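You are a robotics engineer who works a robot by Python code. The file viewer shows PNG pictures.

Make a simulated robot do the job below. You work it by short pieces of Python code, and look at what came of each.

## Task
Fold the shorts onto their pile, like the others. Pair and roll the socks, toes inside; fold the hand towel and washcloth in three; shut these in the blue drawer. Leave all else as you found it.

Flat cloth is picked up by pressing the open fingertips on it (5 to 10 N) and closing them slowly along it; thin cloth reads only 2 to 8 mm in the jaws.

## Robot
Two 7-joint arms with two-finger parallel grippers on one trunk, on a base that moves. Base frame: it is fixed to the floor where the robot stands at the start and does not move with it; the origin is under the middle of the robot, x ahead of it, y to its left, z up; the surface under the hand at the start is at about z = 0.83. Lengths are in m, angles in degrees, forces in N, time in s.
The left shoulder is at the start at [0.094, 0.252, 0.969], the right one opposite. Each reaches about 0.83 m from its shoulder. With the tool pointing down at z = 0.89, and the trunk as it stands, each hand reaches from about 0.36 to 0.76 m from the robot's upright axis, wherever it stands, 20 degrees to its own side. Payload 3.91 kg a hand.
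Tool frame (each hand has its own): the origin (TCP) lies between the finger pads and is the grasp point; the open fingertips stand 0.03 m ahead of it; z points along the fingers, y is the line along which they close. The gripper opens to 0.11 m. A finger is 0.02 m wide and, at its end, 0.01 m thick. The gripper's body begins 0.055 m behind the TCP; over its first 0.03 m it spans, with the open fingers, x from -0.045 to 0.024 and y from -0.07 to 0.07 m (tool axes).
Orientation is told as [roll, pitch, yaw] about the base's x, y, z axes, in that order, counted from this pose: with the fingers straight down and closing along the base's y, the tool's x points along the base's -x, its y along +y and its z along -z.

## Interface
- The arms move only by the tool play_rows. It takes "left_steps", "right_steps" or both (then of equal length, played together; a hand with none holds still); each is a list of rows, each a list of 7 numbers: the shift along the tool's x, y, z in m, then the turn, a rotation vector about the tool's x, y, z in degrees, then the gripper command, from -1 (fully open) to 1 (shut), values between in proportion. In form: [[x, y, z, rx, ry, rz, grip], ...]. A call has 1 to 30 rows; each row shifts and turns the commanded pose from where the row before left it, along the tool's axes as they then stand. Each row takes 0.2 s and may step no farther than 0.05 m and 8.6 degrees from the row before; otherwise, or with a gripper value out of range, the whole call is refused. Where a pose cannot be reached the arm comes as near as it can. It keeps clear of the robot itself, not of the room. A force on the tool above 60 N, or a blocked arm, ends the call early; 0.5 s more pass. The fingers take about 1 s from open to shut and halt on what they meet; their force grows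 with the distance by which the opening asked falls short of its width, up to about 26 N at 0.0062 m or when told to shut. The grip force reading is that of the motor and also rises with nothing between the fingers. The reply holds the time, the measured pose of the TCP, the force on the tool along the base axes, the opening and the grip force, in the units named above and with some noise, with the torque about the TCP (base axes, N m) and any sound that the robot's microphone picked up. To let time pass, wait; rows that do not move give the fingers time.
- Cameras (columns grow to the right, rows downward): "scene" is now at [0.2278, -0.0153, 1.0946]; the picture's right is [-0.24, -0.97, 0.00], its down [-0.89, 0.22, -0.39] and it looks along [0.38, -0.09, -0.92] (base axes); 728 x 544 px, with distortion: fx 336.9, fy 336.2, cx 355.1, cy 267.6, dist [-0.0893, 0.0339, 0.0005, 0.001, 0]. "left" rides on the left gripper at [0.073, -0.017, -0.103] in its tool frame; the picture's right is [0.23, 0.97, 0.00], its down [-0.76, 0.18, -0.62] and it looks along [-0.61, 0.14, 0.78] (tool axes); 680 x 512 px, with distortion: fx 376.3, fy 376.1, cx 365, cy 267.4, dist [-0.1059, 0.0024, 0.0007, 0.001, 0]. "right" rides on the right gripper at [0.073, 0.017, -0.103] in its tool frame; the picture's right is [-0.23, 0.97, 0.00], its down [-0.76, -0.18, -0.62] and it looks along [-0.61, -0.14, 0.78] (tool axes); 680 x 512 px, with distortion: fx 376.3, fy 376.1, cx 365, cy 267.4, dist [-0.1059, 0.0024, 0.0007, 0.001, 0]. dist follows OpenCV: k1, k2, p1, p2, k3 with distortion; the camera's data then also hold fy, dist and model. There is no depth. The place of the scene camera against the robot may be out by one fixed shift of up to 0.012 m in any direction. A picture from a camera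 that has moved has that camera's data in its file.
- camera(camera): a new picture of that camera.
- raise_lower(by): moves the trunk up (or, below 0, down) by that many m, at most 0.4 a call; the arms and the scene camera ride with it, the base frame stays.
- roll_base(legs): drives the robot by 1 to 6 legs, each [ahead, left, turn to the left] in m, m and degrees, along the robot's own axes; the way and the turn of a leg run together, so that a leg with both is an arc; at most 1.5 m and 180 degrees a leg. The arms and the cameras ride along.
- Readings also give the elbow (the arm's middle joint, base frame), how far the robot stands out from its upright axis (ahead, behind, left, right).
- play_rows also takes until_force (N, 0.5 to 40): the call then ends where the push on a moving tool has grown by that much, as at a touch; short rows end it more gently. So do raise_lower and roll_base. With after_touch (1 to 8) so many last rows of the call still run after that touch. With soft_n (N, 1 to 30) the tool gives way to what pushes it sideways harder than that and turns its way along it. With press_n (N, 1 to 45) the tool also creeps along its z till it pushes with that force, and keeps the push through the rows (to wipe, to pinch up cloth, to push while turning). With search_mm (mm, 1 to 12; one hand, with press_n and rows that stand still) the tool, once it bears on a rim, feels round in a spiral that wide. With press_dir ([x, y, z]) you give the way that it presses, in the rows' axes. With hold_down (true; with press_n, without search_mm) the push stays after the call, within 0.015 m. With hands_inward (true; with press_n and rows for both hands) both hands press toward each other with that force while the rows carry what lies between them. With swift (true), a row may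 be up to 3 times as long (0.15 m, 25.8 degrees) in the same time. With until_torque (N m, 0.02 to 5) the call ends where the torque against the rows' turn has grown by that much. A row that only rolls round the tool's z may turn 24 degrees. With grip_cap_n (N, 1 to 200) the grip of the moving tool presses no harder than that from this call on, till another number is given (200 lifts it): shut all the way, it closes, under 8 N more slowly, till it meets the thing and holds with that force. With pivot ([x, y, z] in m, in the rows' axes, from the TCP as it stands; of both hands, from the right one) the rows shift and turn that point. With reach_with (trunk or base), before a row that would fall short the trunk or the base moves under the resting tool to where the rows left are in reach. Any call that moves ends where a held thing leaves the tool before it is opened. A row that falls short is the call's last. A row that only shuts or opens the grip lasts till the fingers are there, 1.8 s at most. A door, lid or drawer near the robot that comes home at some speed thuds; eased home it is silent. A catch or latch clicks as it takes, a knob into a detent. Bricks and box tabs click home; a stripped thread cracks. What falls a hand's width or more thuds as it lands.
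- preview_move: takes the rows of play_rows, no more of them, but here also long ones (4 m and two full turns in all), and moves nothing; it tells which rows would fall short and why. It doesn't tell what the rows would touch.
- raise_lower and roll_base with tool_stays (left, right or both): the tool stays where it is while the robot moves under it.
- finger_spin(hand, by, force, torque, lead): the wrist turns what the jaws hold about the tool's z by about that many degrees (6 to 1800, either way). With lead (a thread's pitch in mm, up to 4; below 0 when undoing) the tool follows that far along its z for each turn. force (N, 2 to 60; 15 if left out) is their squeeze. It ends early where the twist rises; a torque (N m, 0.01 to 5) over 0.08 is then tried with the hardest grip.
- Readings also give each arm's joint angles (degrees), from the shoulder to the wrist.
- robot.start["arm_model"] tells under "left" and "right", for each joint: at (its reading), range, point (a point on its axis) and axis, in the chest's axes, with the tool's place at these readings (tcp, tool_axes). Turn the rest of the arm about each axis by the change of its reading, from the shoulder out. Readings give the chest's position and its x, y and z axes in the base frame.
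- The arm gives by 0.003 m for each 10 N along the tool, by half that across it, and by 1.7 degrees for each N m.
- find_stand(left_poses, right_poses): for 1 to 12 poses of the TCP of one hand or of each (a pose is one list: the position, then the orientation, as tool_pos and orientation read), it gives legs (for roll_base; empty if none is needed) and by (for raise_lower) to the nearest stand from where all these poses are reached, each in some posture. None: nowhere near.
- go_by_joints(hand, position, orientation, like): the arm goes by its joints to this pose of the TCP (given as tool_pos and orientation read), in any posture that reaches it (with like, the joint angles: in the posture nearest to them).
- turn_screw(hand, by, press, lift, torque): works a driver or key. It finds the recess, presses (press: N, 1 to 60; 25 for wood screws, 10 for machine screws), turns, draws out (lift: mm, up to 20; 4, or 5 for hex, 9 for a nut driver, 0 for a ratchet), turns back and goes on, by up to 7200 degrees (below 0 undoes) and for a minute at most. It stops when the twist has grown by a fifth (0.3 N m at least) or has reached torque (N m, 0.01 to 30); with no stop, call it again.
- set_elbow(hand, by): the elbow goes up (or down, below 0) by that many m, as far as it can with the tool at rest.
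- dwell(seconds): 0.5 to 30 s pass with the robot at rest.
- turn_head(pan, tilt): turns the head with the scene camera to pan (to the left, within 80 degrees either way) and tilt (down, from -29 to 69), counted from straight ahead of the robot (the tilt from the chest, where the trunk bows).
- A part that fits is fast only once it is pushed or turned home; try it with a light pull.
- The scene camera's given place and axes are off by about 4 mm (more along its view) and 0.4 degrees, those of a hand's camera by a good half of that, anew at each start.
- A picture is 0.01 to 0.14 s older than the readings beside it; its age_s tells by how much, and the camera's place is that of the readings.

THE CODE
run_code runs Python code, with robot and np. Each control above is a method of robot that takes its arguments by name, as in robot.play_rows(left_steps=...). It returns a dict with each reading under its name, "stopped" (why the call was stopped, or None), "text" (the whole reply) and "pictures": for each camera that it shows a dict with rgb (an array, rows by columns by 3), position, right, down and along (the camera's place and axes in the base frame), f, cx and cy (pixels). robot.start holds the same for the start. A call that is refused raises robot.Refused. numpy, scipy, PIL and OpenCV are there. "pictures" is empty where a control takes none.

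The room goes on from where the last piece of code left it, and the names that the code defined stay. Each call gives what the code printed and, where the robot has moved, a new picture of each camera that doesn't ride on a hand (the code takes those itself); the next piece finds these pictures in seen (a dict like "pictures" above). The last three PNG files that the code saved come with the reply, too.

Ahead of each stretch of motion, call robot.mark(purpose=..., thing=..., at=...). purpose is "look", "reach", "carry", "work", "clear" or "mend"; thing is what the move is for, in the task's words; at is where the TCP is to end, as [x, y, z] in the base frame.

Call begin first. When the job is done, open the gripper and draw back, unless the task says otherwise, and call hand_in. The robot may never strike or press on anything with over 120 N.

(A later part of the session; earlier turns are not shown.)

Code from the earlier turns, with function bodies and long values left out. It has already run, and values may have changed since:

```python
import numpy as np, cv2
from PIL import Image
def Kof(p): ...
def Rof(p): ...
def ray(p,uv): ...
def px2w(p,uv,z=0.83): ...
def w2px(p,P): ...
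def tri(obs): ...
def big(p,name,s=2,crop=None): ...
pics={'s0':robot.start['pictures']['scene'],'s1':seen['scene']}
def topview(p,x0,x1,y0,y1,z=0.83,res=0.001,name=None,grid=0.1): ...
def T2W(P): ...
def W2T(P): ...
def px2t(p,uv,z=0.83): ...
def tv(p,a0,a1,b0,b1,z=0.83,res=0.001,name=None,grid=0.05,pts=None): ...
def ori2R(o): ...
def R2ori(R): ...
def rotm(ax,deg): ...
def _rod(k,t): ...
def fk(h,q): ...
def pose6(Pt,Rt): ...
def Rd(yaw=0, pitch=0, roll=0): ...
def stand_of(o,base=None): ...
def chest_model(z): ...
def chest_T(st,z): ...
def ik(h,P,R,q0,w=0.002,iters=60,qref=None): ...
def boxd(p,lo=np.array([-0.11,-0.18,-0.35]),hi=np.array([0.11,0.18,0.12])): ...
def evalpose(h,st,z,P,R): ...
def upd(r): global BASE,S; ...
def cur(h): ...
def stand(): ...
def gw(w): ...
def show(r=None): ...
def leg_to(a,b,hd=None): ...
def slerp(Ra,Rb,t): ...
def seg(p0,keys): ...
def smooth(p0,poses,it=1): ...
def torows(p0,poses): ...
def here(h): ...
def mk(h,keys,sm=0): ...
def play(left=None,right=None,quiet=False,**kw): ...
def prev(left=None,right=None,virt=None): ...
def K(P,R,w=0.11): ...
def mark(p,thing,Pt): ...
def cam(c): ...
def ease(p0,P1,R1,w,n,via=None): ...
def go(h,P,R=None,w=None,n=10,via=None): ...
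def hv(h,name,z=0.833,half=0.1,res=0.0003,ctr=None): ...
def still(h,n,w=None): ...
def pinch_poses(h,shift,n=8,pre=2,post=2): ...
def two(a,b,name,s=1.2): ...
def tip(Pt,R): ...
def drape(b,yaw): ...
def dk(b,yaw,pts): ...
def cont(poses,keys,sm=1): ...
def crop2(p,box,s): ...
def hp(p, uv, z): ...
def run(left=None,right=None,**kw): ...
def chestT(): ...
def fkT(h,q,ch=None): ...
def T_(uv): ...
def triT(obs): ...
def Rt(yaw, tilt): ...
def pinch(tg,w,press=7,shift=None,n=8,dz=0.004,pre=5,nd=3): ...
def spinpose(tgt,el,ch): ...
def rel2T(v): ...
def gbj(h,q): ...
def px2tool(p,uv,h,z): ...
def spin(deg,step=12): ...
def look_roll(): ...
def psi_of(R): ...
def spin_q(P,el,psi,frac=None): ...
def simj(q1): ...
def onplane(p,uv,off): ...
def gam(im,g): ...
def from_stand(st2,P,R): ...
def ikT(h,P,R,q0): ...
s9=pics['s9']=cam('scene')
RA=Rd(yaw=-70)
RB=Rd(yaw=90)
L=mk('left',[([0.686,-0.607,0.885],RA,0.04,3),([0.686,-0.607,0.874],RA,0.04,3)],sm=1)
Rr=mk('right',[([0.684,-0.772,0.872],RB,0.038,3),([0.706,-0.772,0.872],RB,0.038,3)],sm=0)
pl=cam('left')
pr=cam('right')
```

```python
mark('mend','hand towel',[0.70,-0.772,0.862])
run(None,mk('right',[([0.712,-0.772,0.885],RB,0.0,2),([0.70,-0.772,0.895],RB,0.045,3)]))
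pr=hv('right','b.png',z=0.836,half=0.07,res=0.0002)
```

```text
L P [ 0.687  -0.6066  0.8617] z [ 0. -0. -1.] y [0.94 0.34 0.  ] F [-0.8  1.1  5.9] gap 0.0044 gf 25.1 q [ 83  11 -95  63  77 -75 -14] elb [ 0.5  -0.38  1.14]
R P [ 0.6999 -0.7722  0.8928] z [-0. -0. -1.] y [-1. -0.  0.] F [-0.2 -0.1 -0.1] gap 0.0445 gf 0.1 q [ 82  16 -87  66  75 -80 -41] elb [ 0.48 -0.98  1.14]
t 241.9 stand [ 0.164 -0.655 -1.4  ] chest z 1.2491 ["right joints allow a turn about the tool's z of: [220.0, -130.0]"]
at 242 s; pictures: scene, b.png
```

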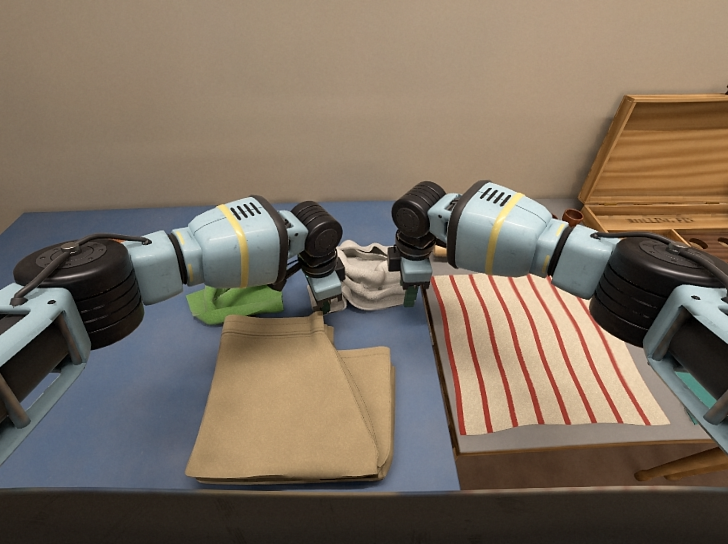

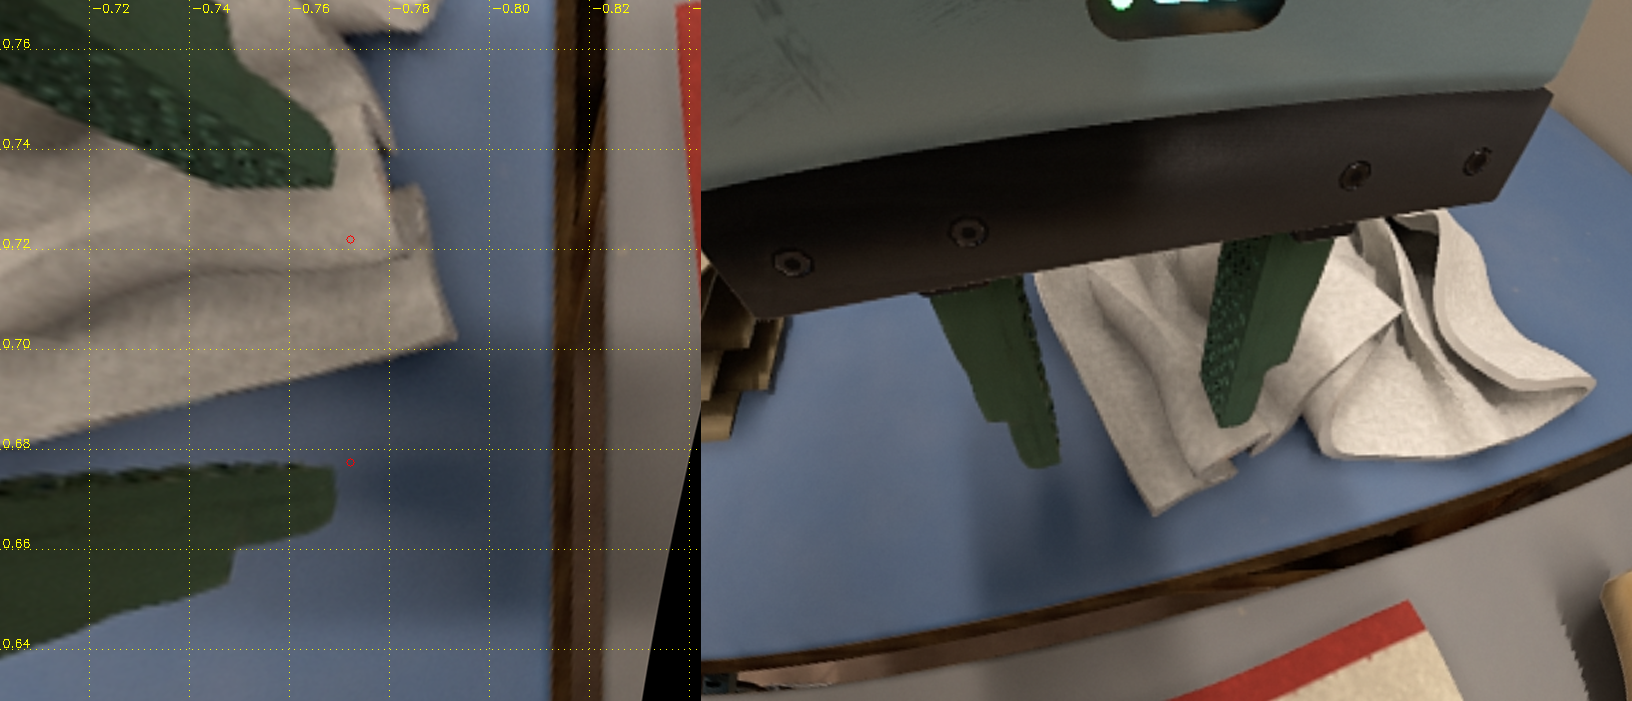

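```python
RBp=Rd(yaw=96,pitch=22)
run(None,go('right',tip([0.731,-0.774,0.848],RBp),RBp,0.04,5),quiet=True)
P,R=cur('right')
r=play(None,mk('right',[(None,None,None,4),(P+[-0.05,-0.003,0],None,None,7)]),press_n=3,press_dir=[float(v) for v in R.T@np.array([0,0,-1.])])
pr=hv('right','b.png',z=0.836,half=0.08,res=0.00023)
```

```text
L P [ 0.687  -0.6066  0.8616] z [ 0. -0. -1.] y [0.94 0.34 0.  ] F [-0.5  1.   6.2] gap 0.0044 gf 26.4 q [ 83  11 -95  63  77 -75 -14] elb [ 0.5  -0.38  1.14]
R P [ 0.6703 -0.7766  0.8759] z [ 0.38  0.   -0.93] y [-0.92 -0.11 -0.37] F [ 1.6 -0.4  4.2] gap 0.0398 gf 0.1 q [ 79  27 -93  92  48 -70 -24] elb [ 0.45 -1.04  1.12]
t 246.4 stand [ 0.164 -0.655 -1.4  ] chest z 1.2492 ["right joints allow a turn about the tool's z of: [250.0, -170.0]"]
at 246 s; pictures: scene, b.png
```

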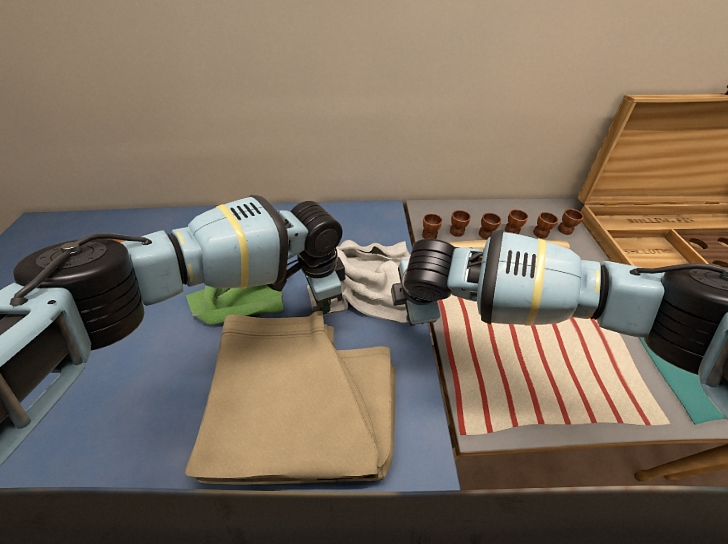

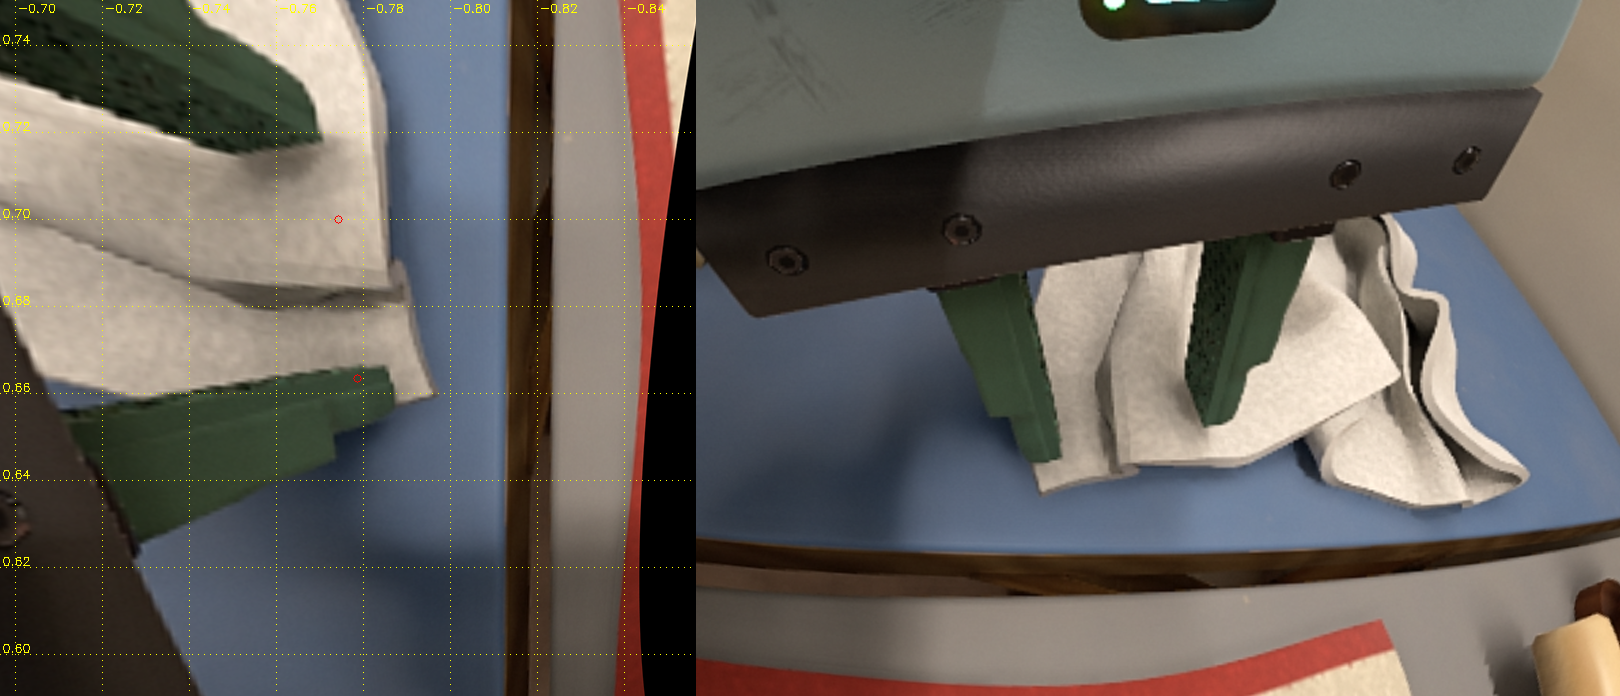

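```python
P,R=cur('right'); nf=P+0.03*R[:,2]+R[:,1]*0.02   # near finger's inner tip
RBl=Rd(yaw=94); c0=np.array([nf[0],nf[1],0.8345])-RBl[:,1]*0.02
run(None,go('right',tip(c0,RBl),RBl,0.04,4),quiet=True)
P,R=cur('right')
r=play(None,mk('right',[(None,None,None,3),(P-R[:,1]*0.011,None,0.062,4)]),press_n=6)
pr=hv('right','b.png',z=0.836,half=0.08,res=0.00023)
```

```text
L P [ 0.6869 -0.6066  0.8617] z [ 0. -0. -1.] y [0.94 0.34 0.  ] F [-0.   1.1  6.1] gap 0.0044 gf 26.3 q [ 83  11 -95  63  77 -75 -14] elb [ 0.5  -0.38  1.14]
R P [ 0.6929 -0.7757  0.8667] z [-0.   -0.01 -1.  ] y [-1.   -0.07  0.01] F [-2.1 -0.5  5.7] gap 0.0622 gf 0.1 q [ 80  16 -87  65  73 -79 -45] elb [ 0.47 -0.98  1.13]
t 249.3 stand [ 0.164 -0.655 -1.4  ] chest z 1.2491 ["right joints allow a turn about the tool's z of: [250.0, -120.0]"]
at 249 s; pictures: scene, b.png
```

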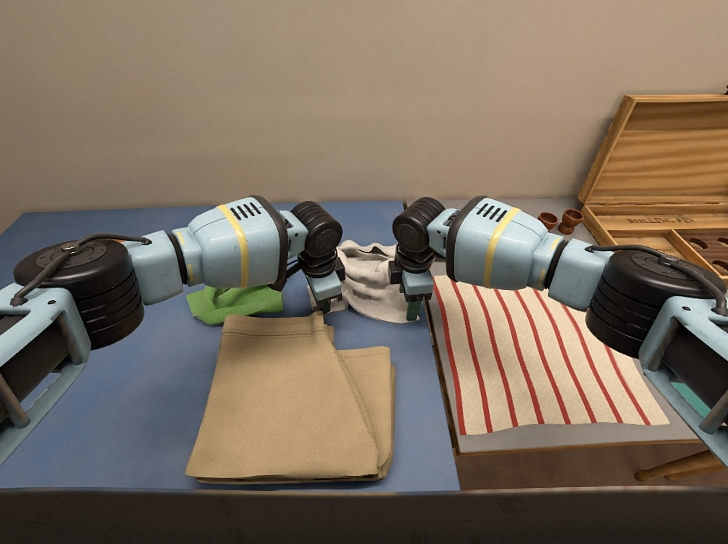

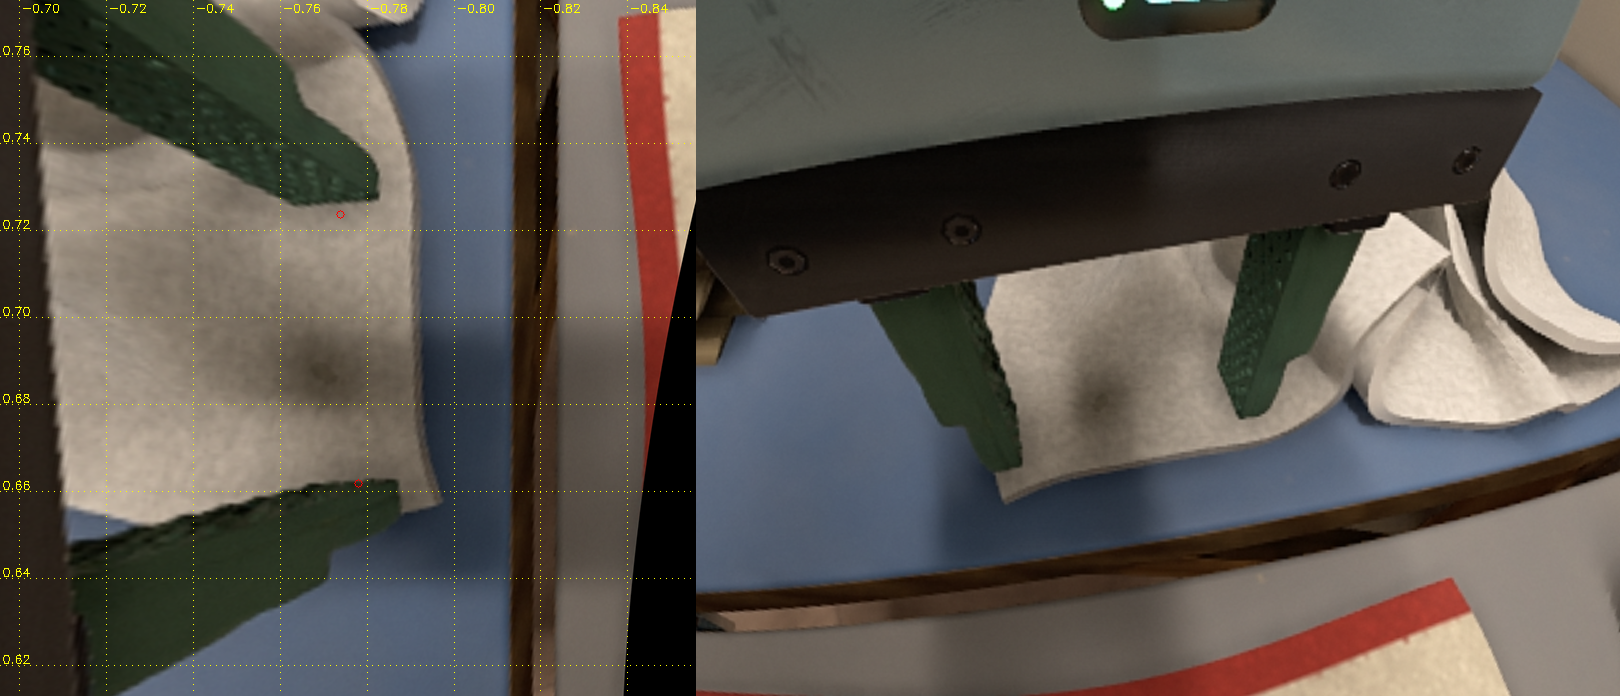

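```python
import inspect
show()
pl=cam('left'); pr=cam('right'); two(pl,pr,'h.png')
ps=cam('scene'); big(ps,'s.png',1.5)
```

```text
L P [ 0.6869 -0.6066  0.8617] z [ 0. -0. -1.] y [0.94 0.34 0.  ] F [-0.   1.1  6.1] gap 0.0044 gf 26.3 q [ 83  11 -95  63  77 -75 -14] elb [ 0.5  -0.38  1.14]
R P [ 0.6929 -0.7757  0.8667] z [-0.   -0.01 -1.  ] y [-1.   -0.07  0.01] F [-2.1 -0.5  5.7] gap 0.0622 gf 0.1 q [ 80  16 -87  65  73 -79 -45] elb [ 0.47 -0.98  1.13]
t 249.3 stand [ 0.164 -0.655 -1.4  ] chest z 1.2491 ["right joints allow a turn about the tool's z of: [250.0, -120.0]"]
at 249 s; pictures: h.png, s.png
```

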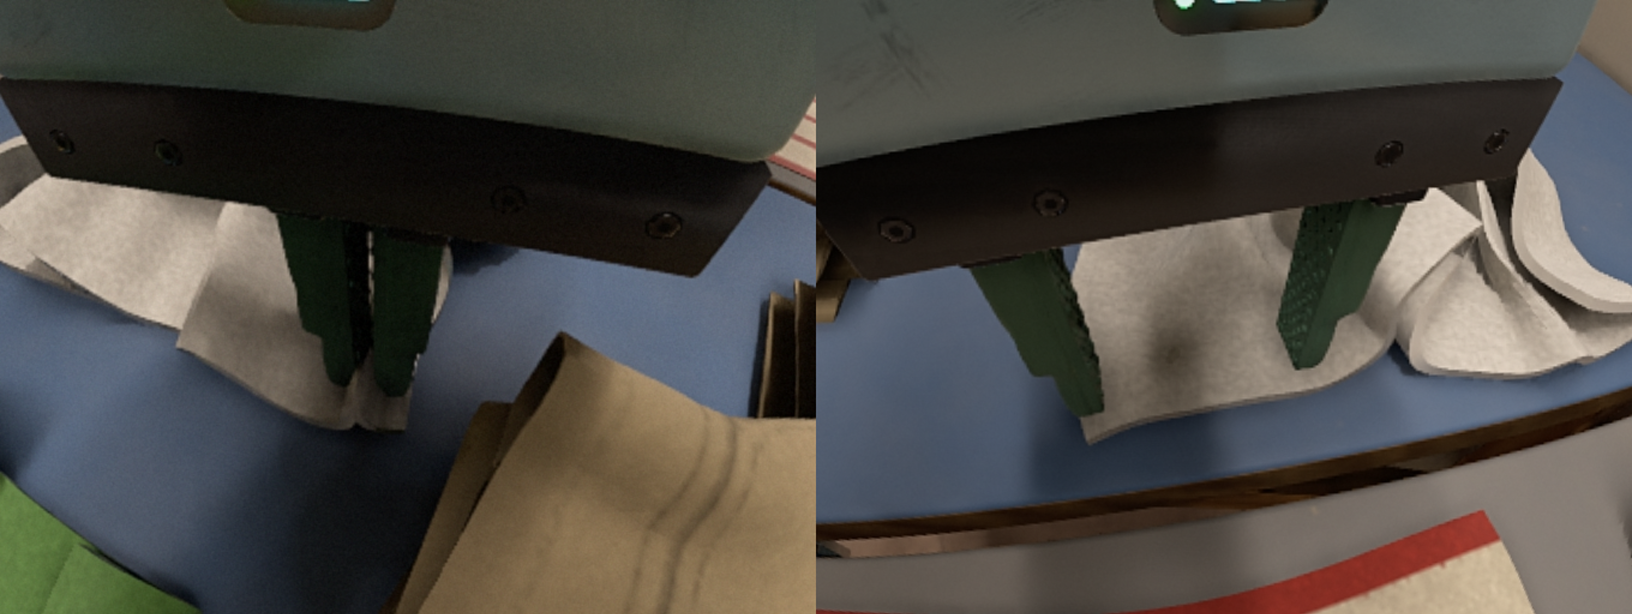

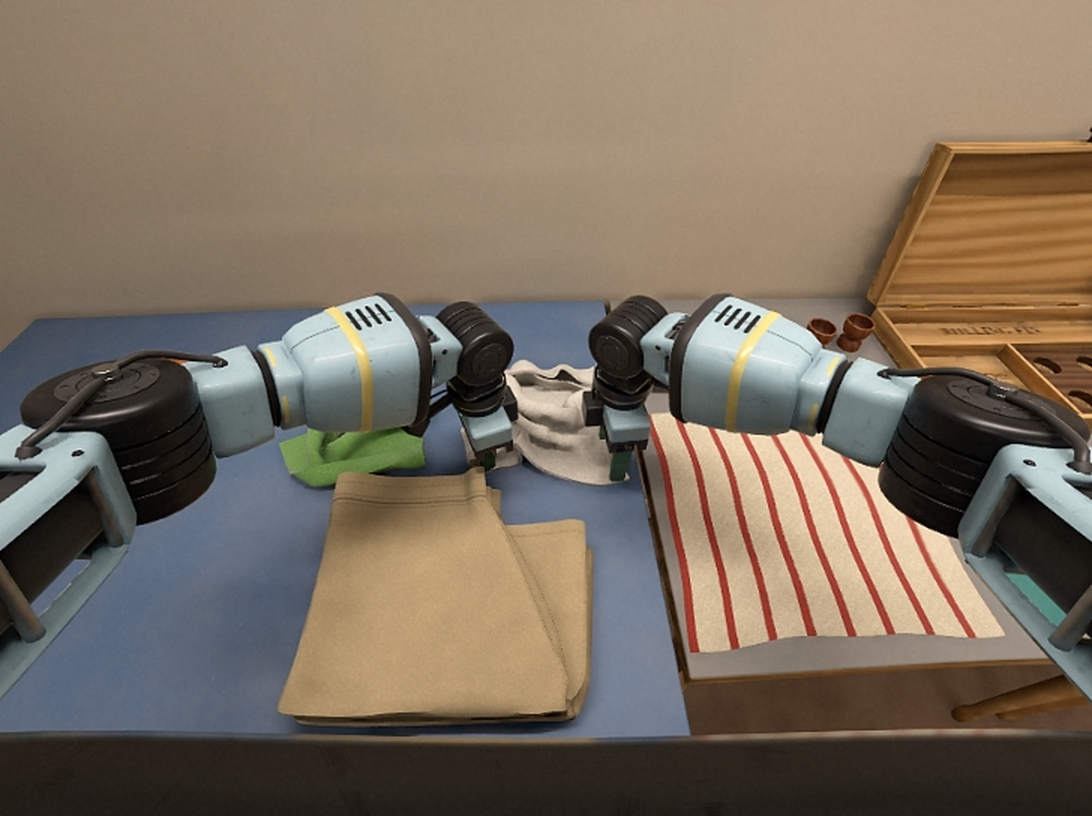

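```python
mark('reach','hand towel',cur('right')[0])
r=play(None,pinch_poses('right',[0,0,0],n=9,pre=1,post=1),press_n=7,quiet=True)
if r['stopped'] and 'left the tool' in r['stopped']:
    print('note',r['stopped']); r=play(None,[(*cur('right'),1.0)]*2,press_n=7,quiet=True)
show(r)
pl=cam('left'); pr=cam('right'); two(pl,pr,'h.png')
```

```text
L P [ 0.6869 -0.6065  0.8616] z [ 0. -0. -1.] y [0.94 0.34 0.  ] F [-0.1  1.3  6.2] gap 0.0044 gf 25.7 q [ 83  11 -95  63  77 -74 -14] elb [ 0.5  -0.38  1.14]
R P [ 0.6941 -0.7757  0.8671] z [-0. -0. -1.] y [-1.   -0.06  0.  ] F [ 0.6 -0.6  6.8] gap 0.0109 gf 25.0 q [ 80  16 -87  64  73 -79 -46] elb [ 0.47 -0.98  1.13]
t 253.3 stand [ 0.164 -0.655 -1.4  ] chest z 1.2492 ["right joints allow a turn about the tool's z of: [250.0, -120.0]"]
at 253 s; pictures: scene, h.png
```

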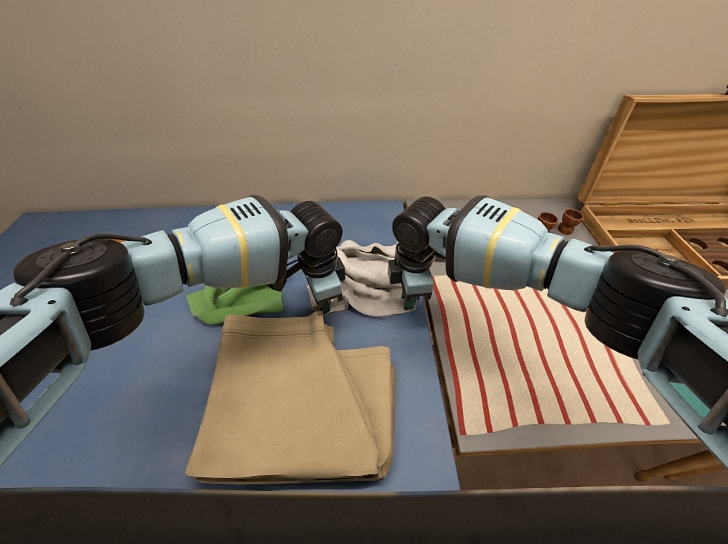

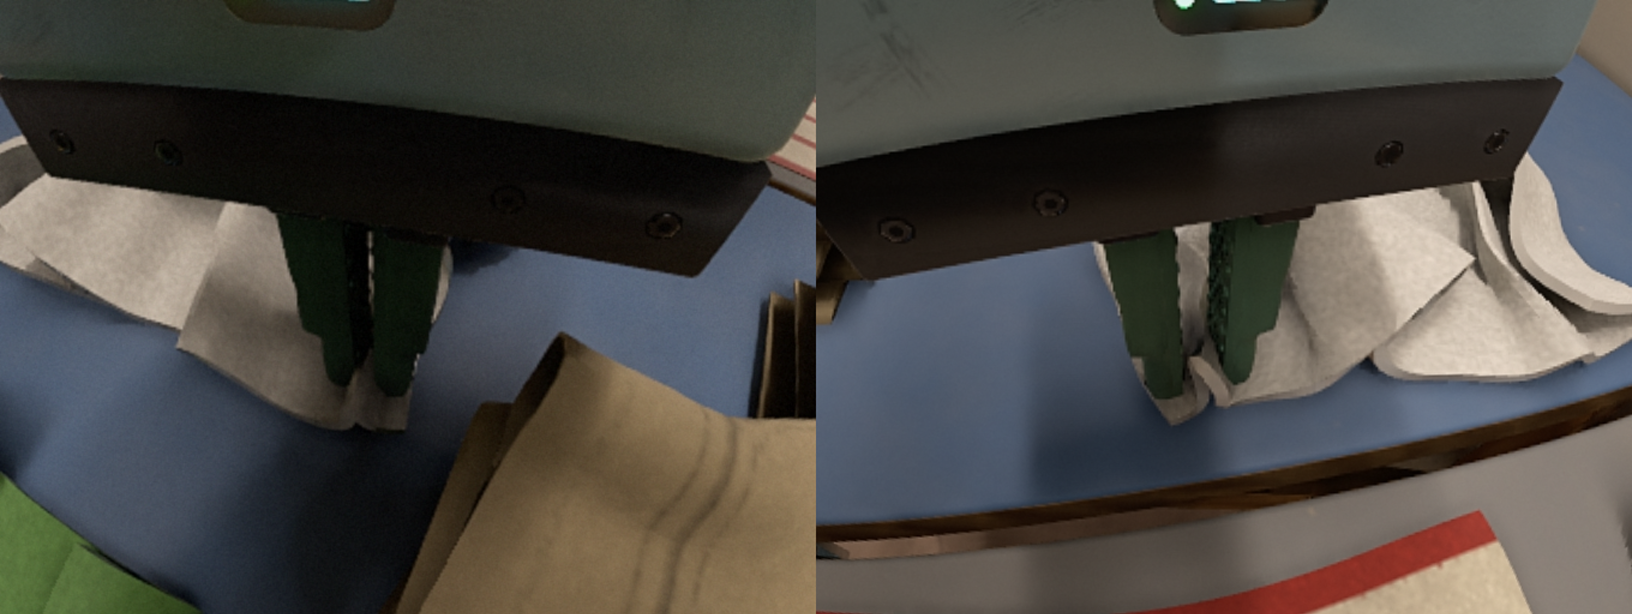

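```python
tv(pics['s9'],0.33,1.07,-0.85,0.32,z=0.84,res=0.001,name='a.png')
tv(pics['s9'],0.6,1.0,-0.85,-0.25,z=0.845,res=0.0005,name='b.png')
two(pics['l9'],pics['r9'],'c.png')
```

```text
at 253 s; pictures: a.png, b.png, c.png
```

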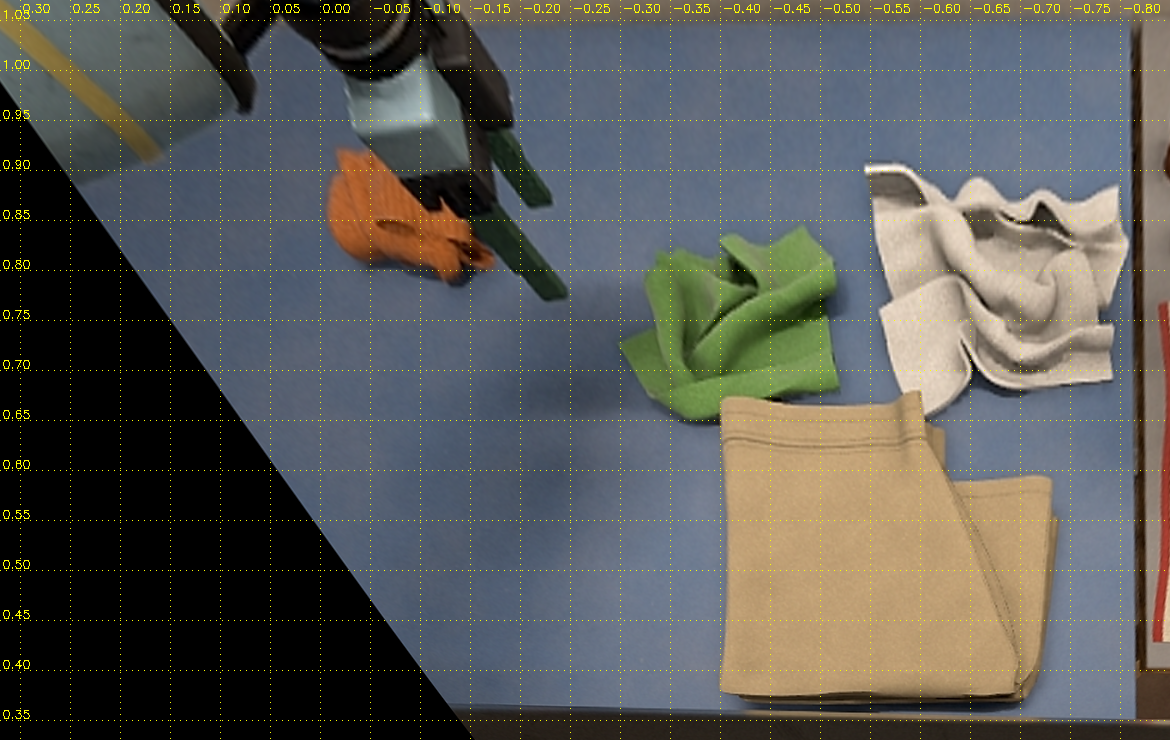

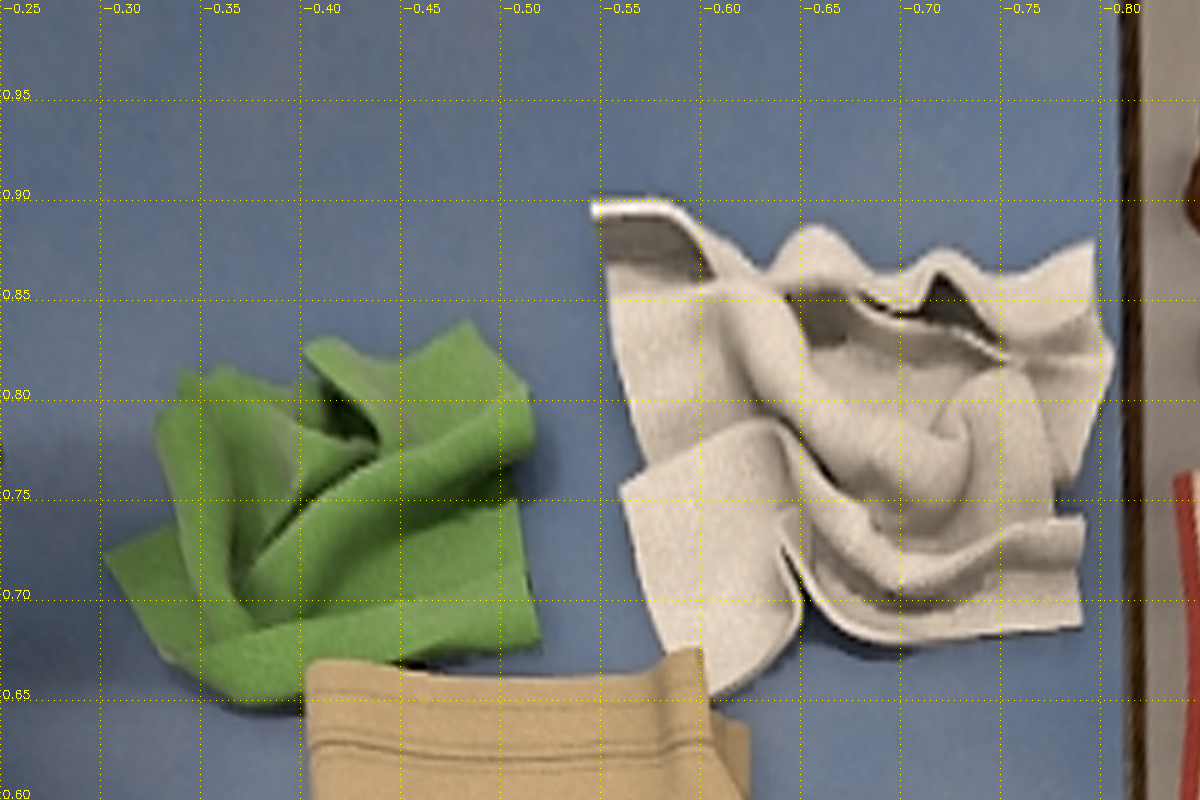

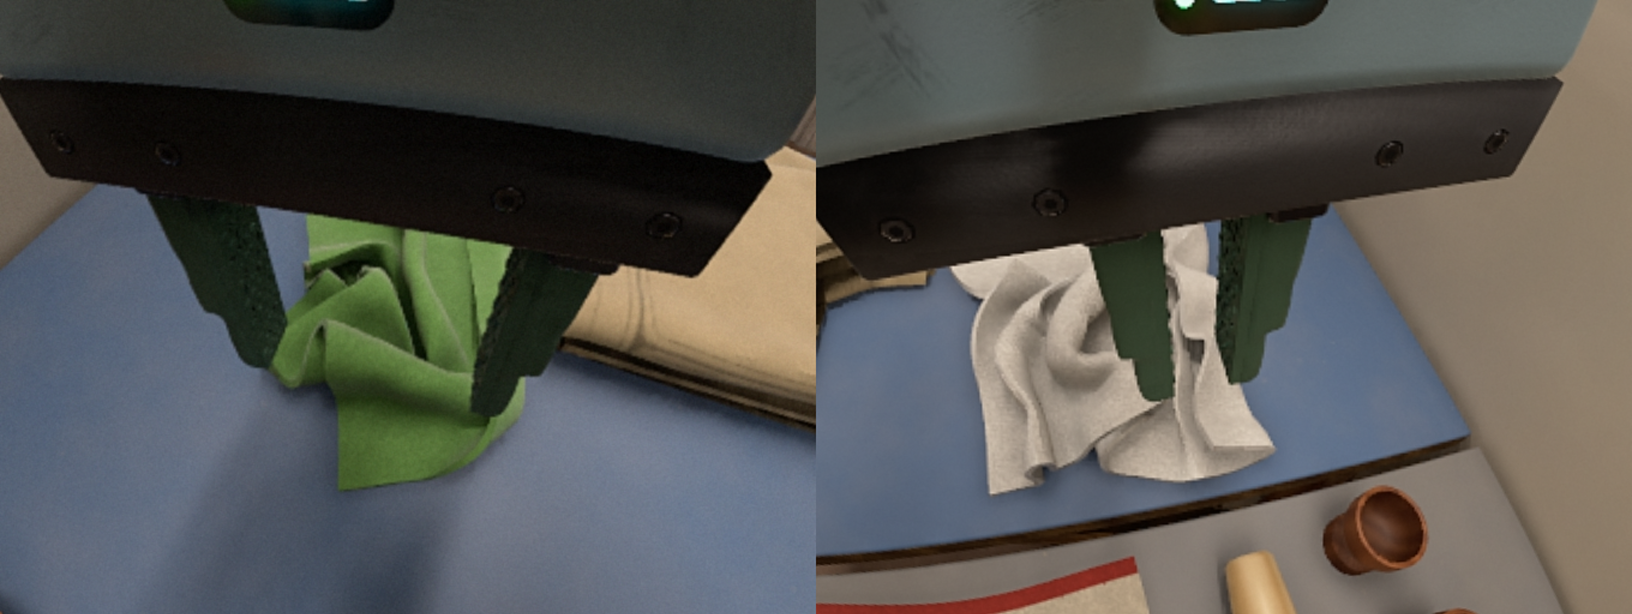

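```python
RL=Rd(yaw=-90,pitch=28); RR=Rd(yaw=90,pitch=28)
PL=np.array([0.725,-0.555,1.05]); PR=np.array([0.725,-0.778,1.05])
mark('carry','hand towel',PL)
L=go('left',PL,RL,None,10,via=[[0.695,-0.605,0.95]]); R_=go('right',PR,RR,None,10,via=[[0.698,-0.776,0.95]])
run(L,R_)
pl=cam('left'); pr=cam('right'); two(pl,pr,'h.png')
ps=cam('scene'); big(ps,'s.png',1.5)
```

```text
L P [ 0.7247 -0.5554  1.0478] z [ 0.47  0.   -0.88] y [0.88 0.   0.47] F [-0.3 -0.2  0.1] gap 0.0041 gf 26.1 q [101  28 -94  95  63 -76 -17] elb [ 0.49 -0.28  1.24]
R P [ 0.7253 -0.7779  1.0473] z [ 0.46 -0.   -0.89] y [-0.89 -0.01 -0.46] F [-0.  -0.1  0.4] gap 0.0054 gf 16.7 q [ 92  27 -83  93  58 -81 -26] elb [ 0.47 -1.04  1.2 ]
t 255.9 stand [ 0.164 -0.655 -1.4  ] chest z 1.2495 ["left joints allow a turn about the tool's z of: [160.0, -250.0]", "right joints allow a turn about the tool's z of: [250.0, -150.0]"]
at 257 s; pictures: scene, h.png, s.png
```

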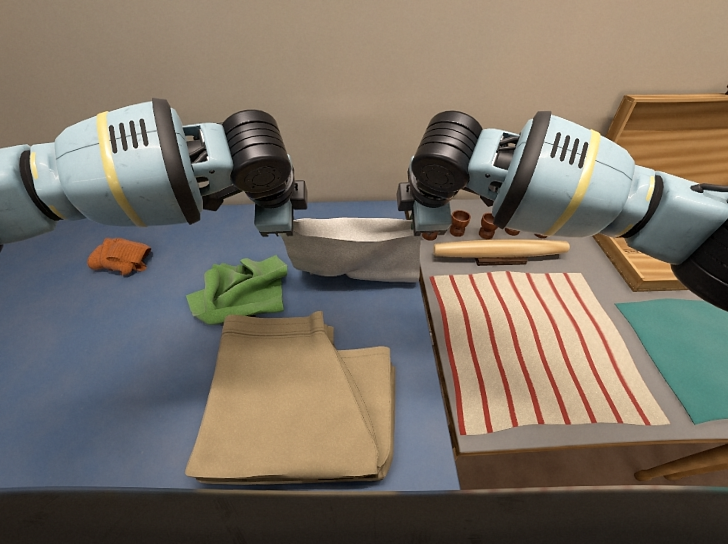

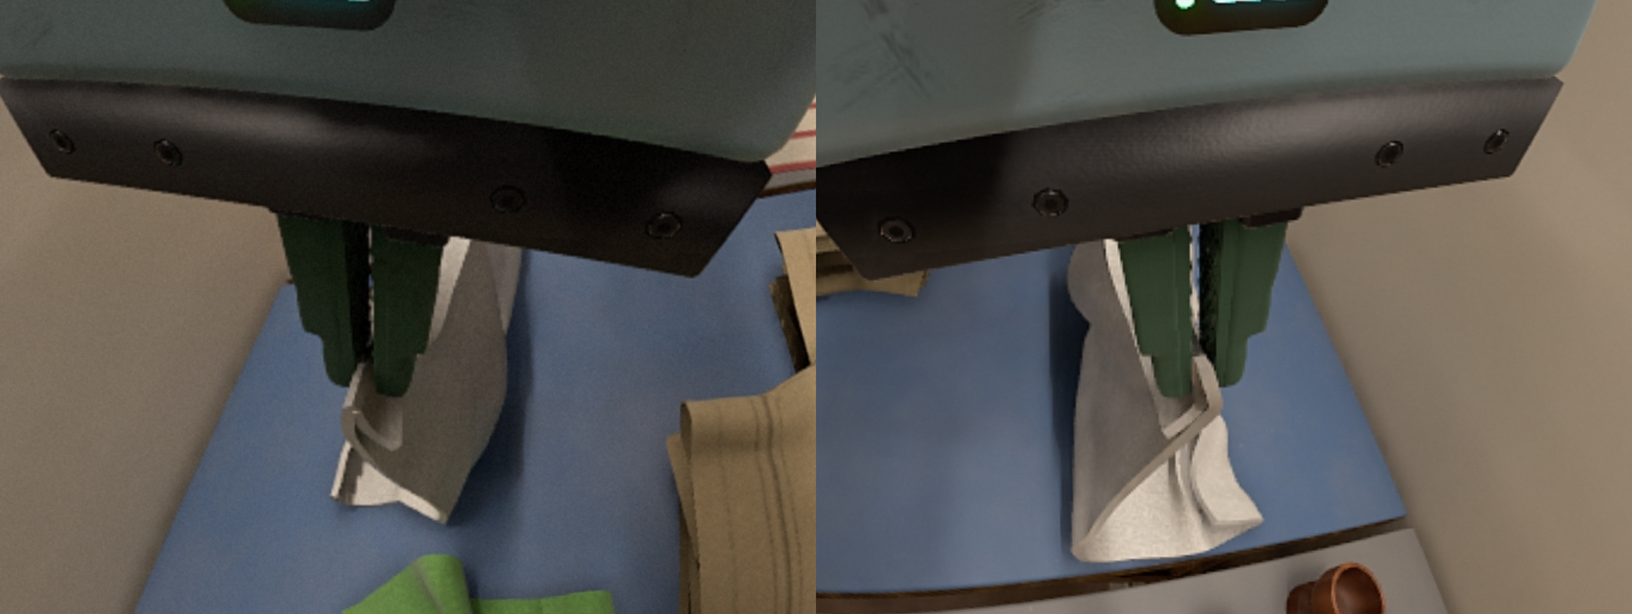

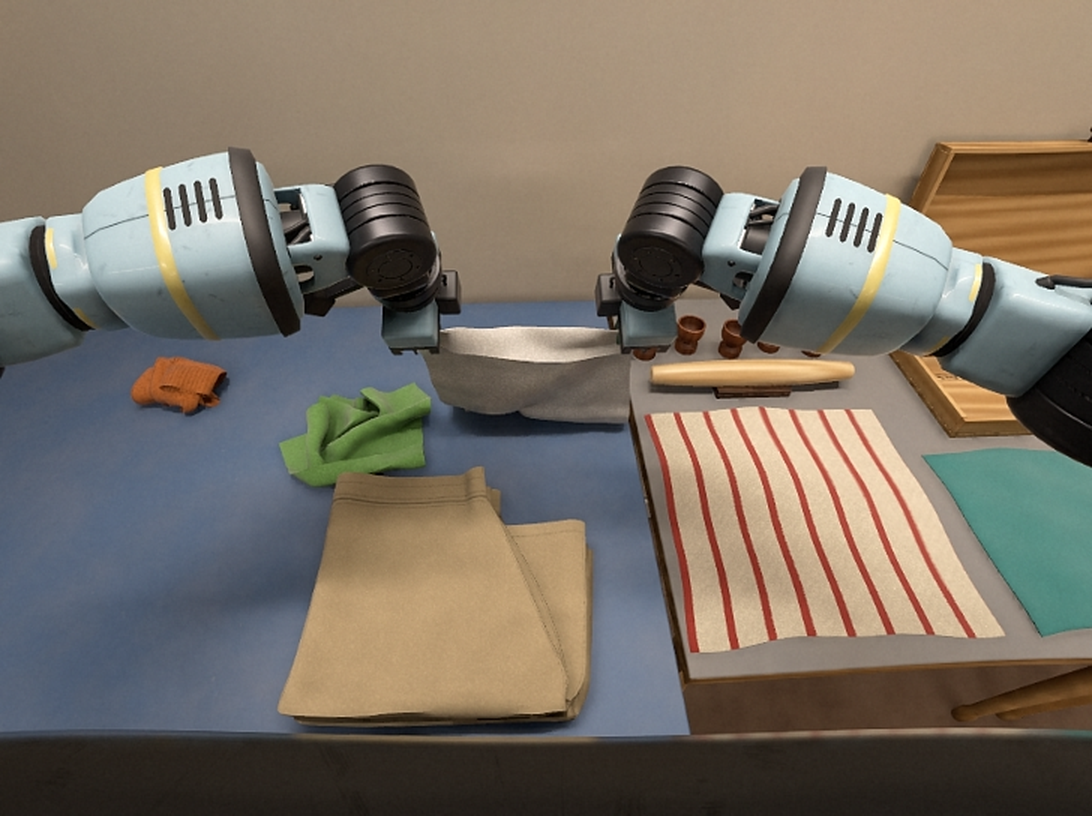

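```python
RL=Rd(yaw=-90,pitch=65); RR=Rd(yaw=90,pitch=65)
PL=np.array([0.76,-0.548,1.33]); PR=np.array([0.76,-0.778,1.33])
mark('carry','hand towel',PL)
L=go('left',PL,RL,None,10); R_=go('right',PR,RR,None,10)
run(L,R_)
pl=cam('left'); pr=cam('right'); two(pl,pr,'h.png')
ps=cam('scene'); big(ps,'s.png',1.5)
```

```text
L P [ 0.7603 -0.5485  1.3302] z [ 0.91  0.   -0.42] y [ 0.42 -0.    0.91] F [-0.7 -0.6  0. ] gap 0.0041 gf 26.2 q [122  30 -88  99  48 -78 -16] elb [ 0.47 -0.27  1.35]
R P [ 0.7591 -0.7798  1.3306] z [ 0.91  0.   -0.42] y [-0.42  0.   -0.91] F [0.1 0.2 0.2] gap 0.0054 gf 16.5 q [113  28 -76  98  43 -81 -23] elb [ 0.47 -1.05  1.31]
t 259.6 stand [ 0.164 -0.655 -1.4  ] chest z 1.2489 ["left joints allow a turn about the tool's z of: [180.0, -250.0]", "right joints allow a turn about the tool's z of: [250.0, -180.0]"]
at 261 s; pictures: scene, h.png, s.png
```

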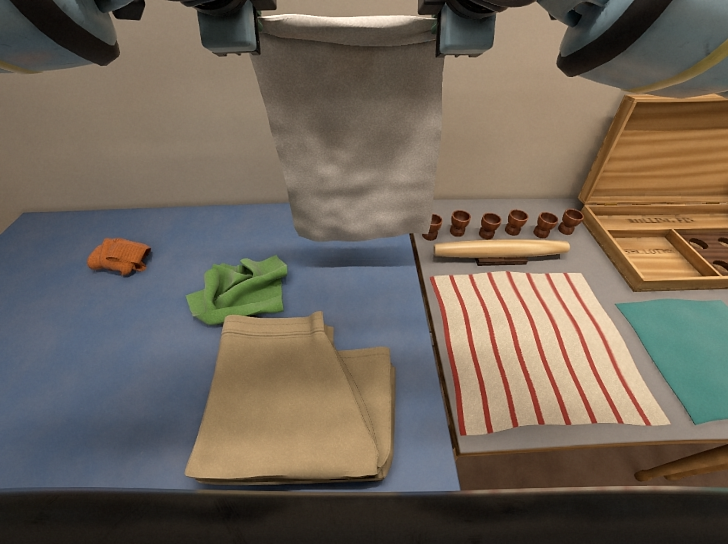

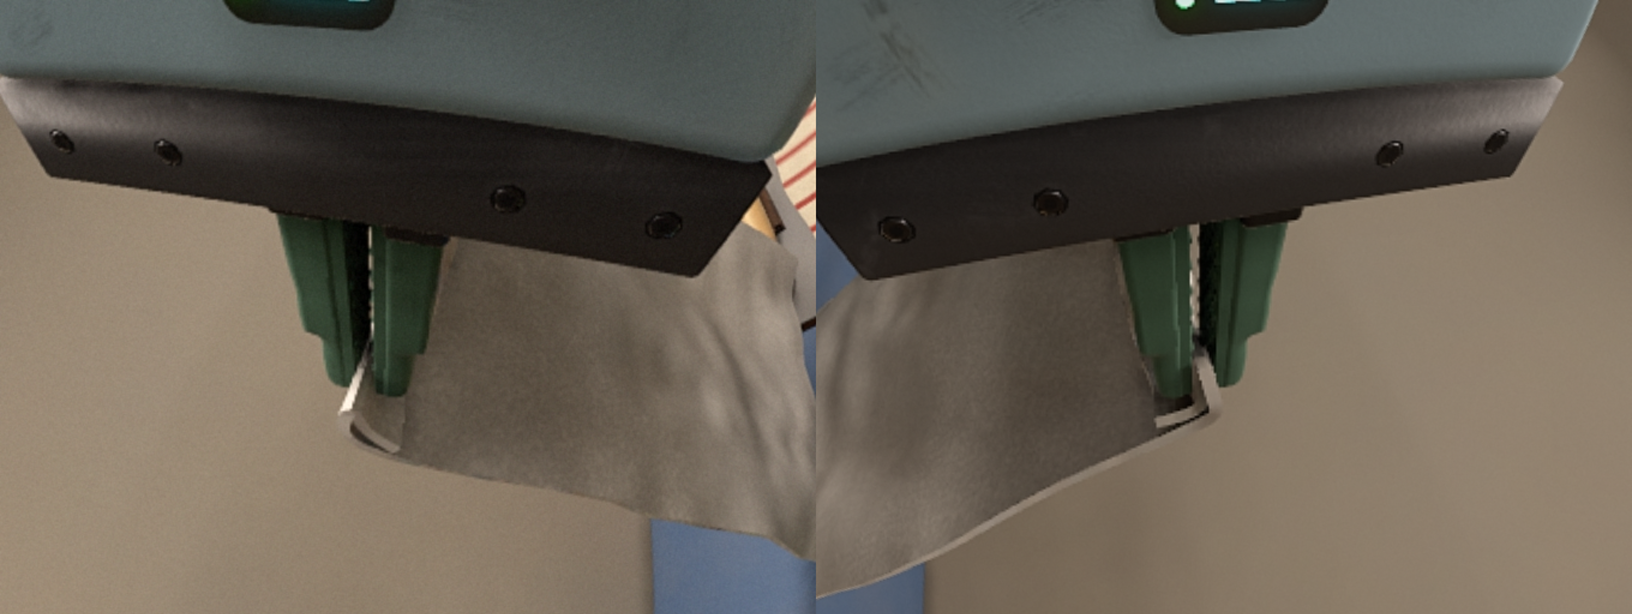

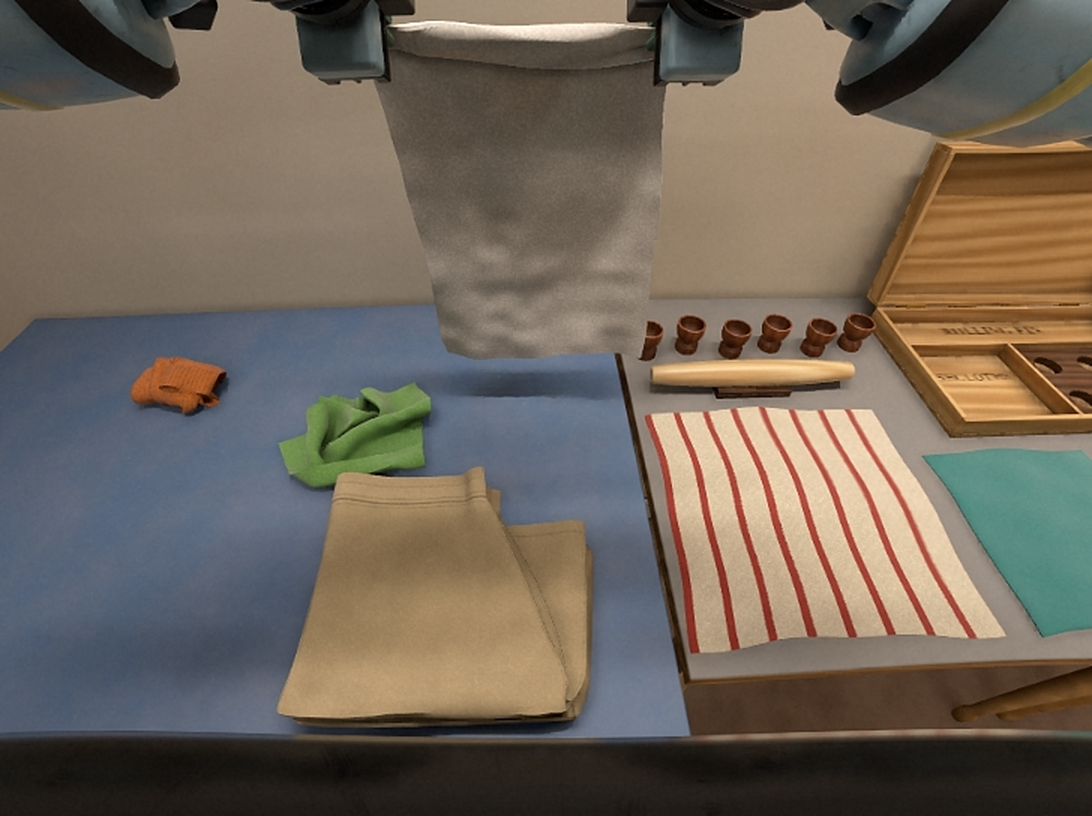

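```python
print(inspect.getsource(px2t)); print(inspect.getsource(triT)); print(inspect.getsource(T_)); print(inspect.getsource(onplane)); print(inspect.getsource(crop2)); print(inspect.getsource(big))
def rayT(p,uv):
    A=px2t(p,uv,0.0); C=W2T(p['position']); d=np.array(A).reshape(-1)-C
    return C,d/np.linalg.norm(d)
pics['s10']=ps; pics['l10']=pl; pics['r10']=pr
big(ps,'a.png',4,crop=(240,0,470,280))
```

```text
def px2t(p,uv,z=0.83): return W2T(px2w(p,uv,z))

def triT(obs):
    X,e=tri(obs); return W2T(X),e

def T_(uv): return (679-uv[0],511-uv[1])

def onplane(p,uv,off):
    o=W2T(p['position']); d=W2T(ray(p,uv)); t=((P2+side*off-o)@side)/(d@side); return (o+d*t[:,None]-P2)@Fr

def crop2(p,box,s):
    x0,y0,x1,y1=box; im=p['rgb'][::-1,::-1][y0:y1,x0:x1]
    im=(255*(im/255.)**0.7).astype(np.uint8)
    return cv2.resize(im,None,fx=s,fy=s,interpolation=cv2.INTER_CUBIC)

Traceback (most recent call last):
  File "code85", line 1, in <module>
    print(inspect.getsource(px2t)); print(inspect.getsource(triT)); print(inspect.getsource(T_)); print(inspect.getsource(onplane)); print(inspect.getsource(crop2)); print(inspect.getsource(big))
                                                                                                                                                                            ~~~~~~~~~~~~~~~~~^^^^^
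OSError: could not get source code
at 261 s; pictures: none, as the robot has not moved
```

```python
pics['s10']=ps; pics['l10']=pl; pics['r10']=pr
def onA(p,uv,a):
    o=W2T(p['position']); d=W2T(ray(p,uv)); d=np.atleast_2d(d); return o+d*((a-o[0])/d[:,0])[:,None]
def onB(p,uv,b):
    o=W2T(p['position']); d=W2T(ray(p,uv)); d=np.atleast_2d(d); return o+d*((b-o[1])/d[:,1])[:,None]
def zoom(p,box,s,name,turn=False,g=1.0):
    x0,y0,x1,y1=box; im=p['rgb'][::-1,::-1] if turn else p['rgb']; im=im[y0:y1,x0:x1]
    im=(255*(im/255.)**g).astype(np.uint8)
    Image.fromarray(cv2.resize(im,None,fx=s,fy=s,interpolation=cv2.INTER_CUBIC)).save(name)
print(np.round(onA(ps,[[297,233],[428,235],[360,239],[252,55],[444,57],[280,170],[437,170]],0.795),3))
print(W2T(ps['position']))
zoom(ps,(240,0,470,280),4,'a.png',g=0.8)
```

```text
[[ 0.795 -0.553  0.953]
 [ 0.795 -0.824  0.941]
 [ 0.795 -0.682  0.933]
 [ 0.795 -0.531  1.282]
 [ 0.795 -0.795  1.277]
 [ 0.795 -0.542  1.101]
 [ 0.795 -0.816  1.096]]
[ 0.2803 -0.6587  1.416 ]
at 261 s; pictures: a.png
```

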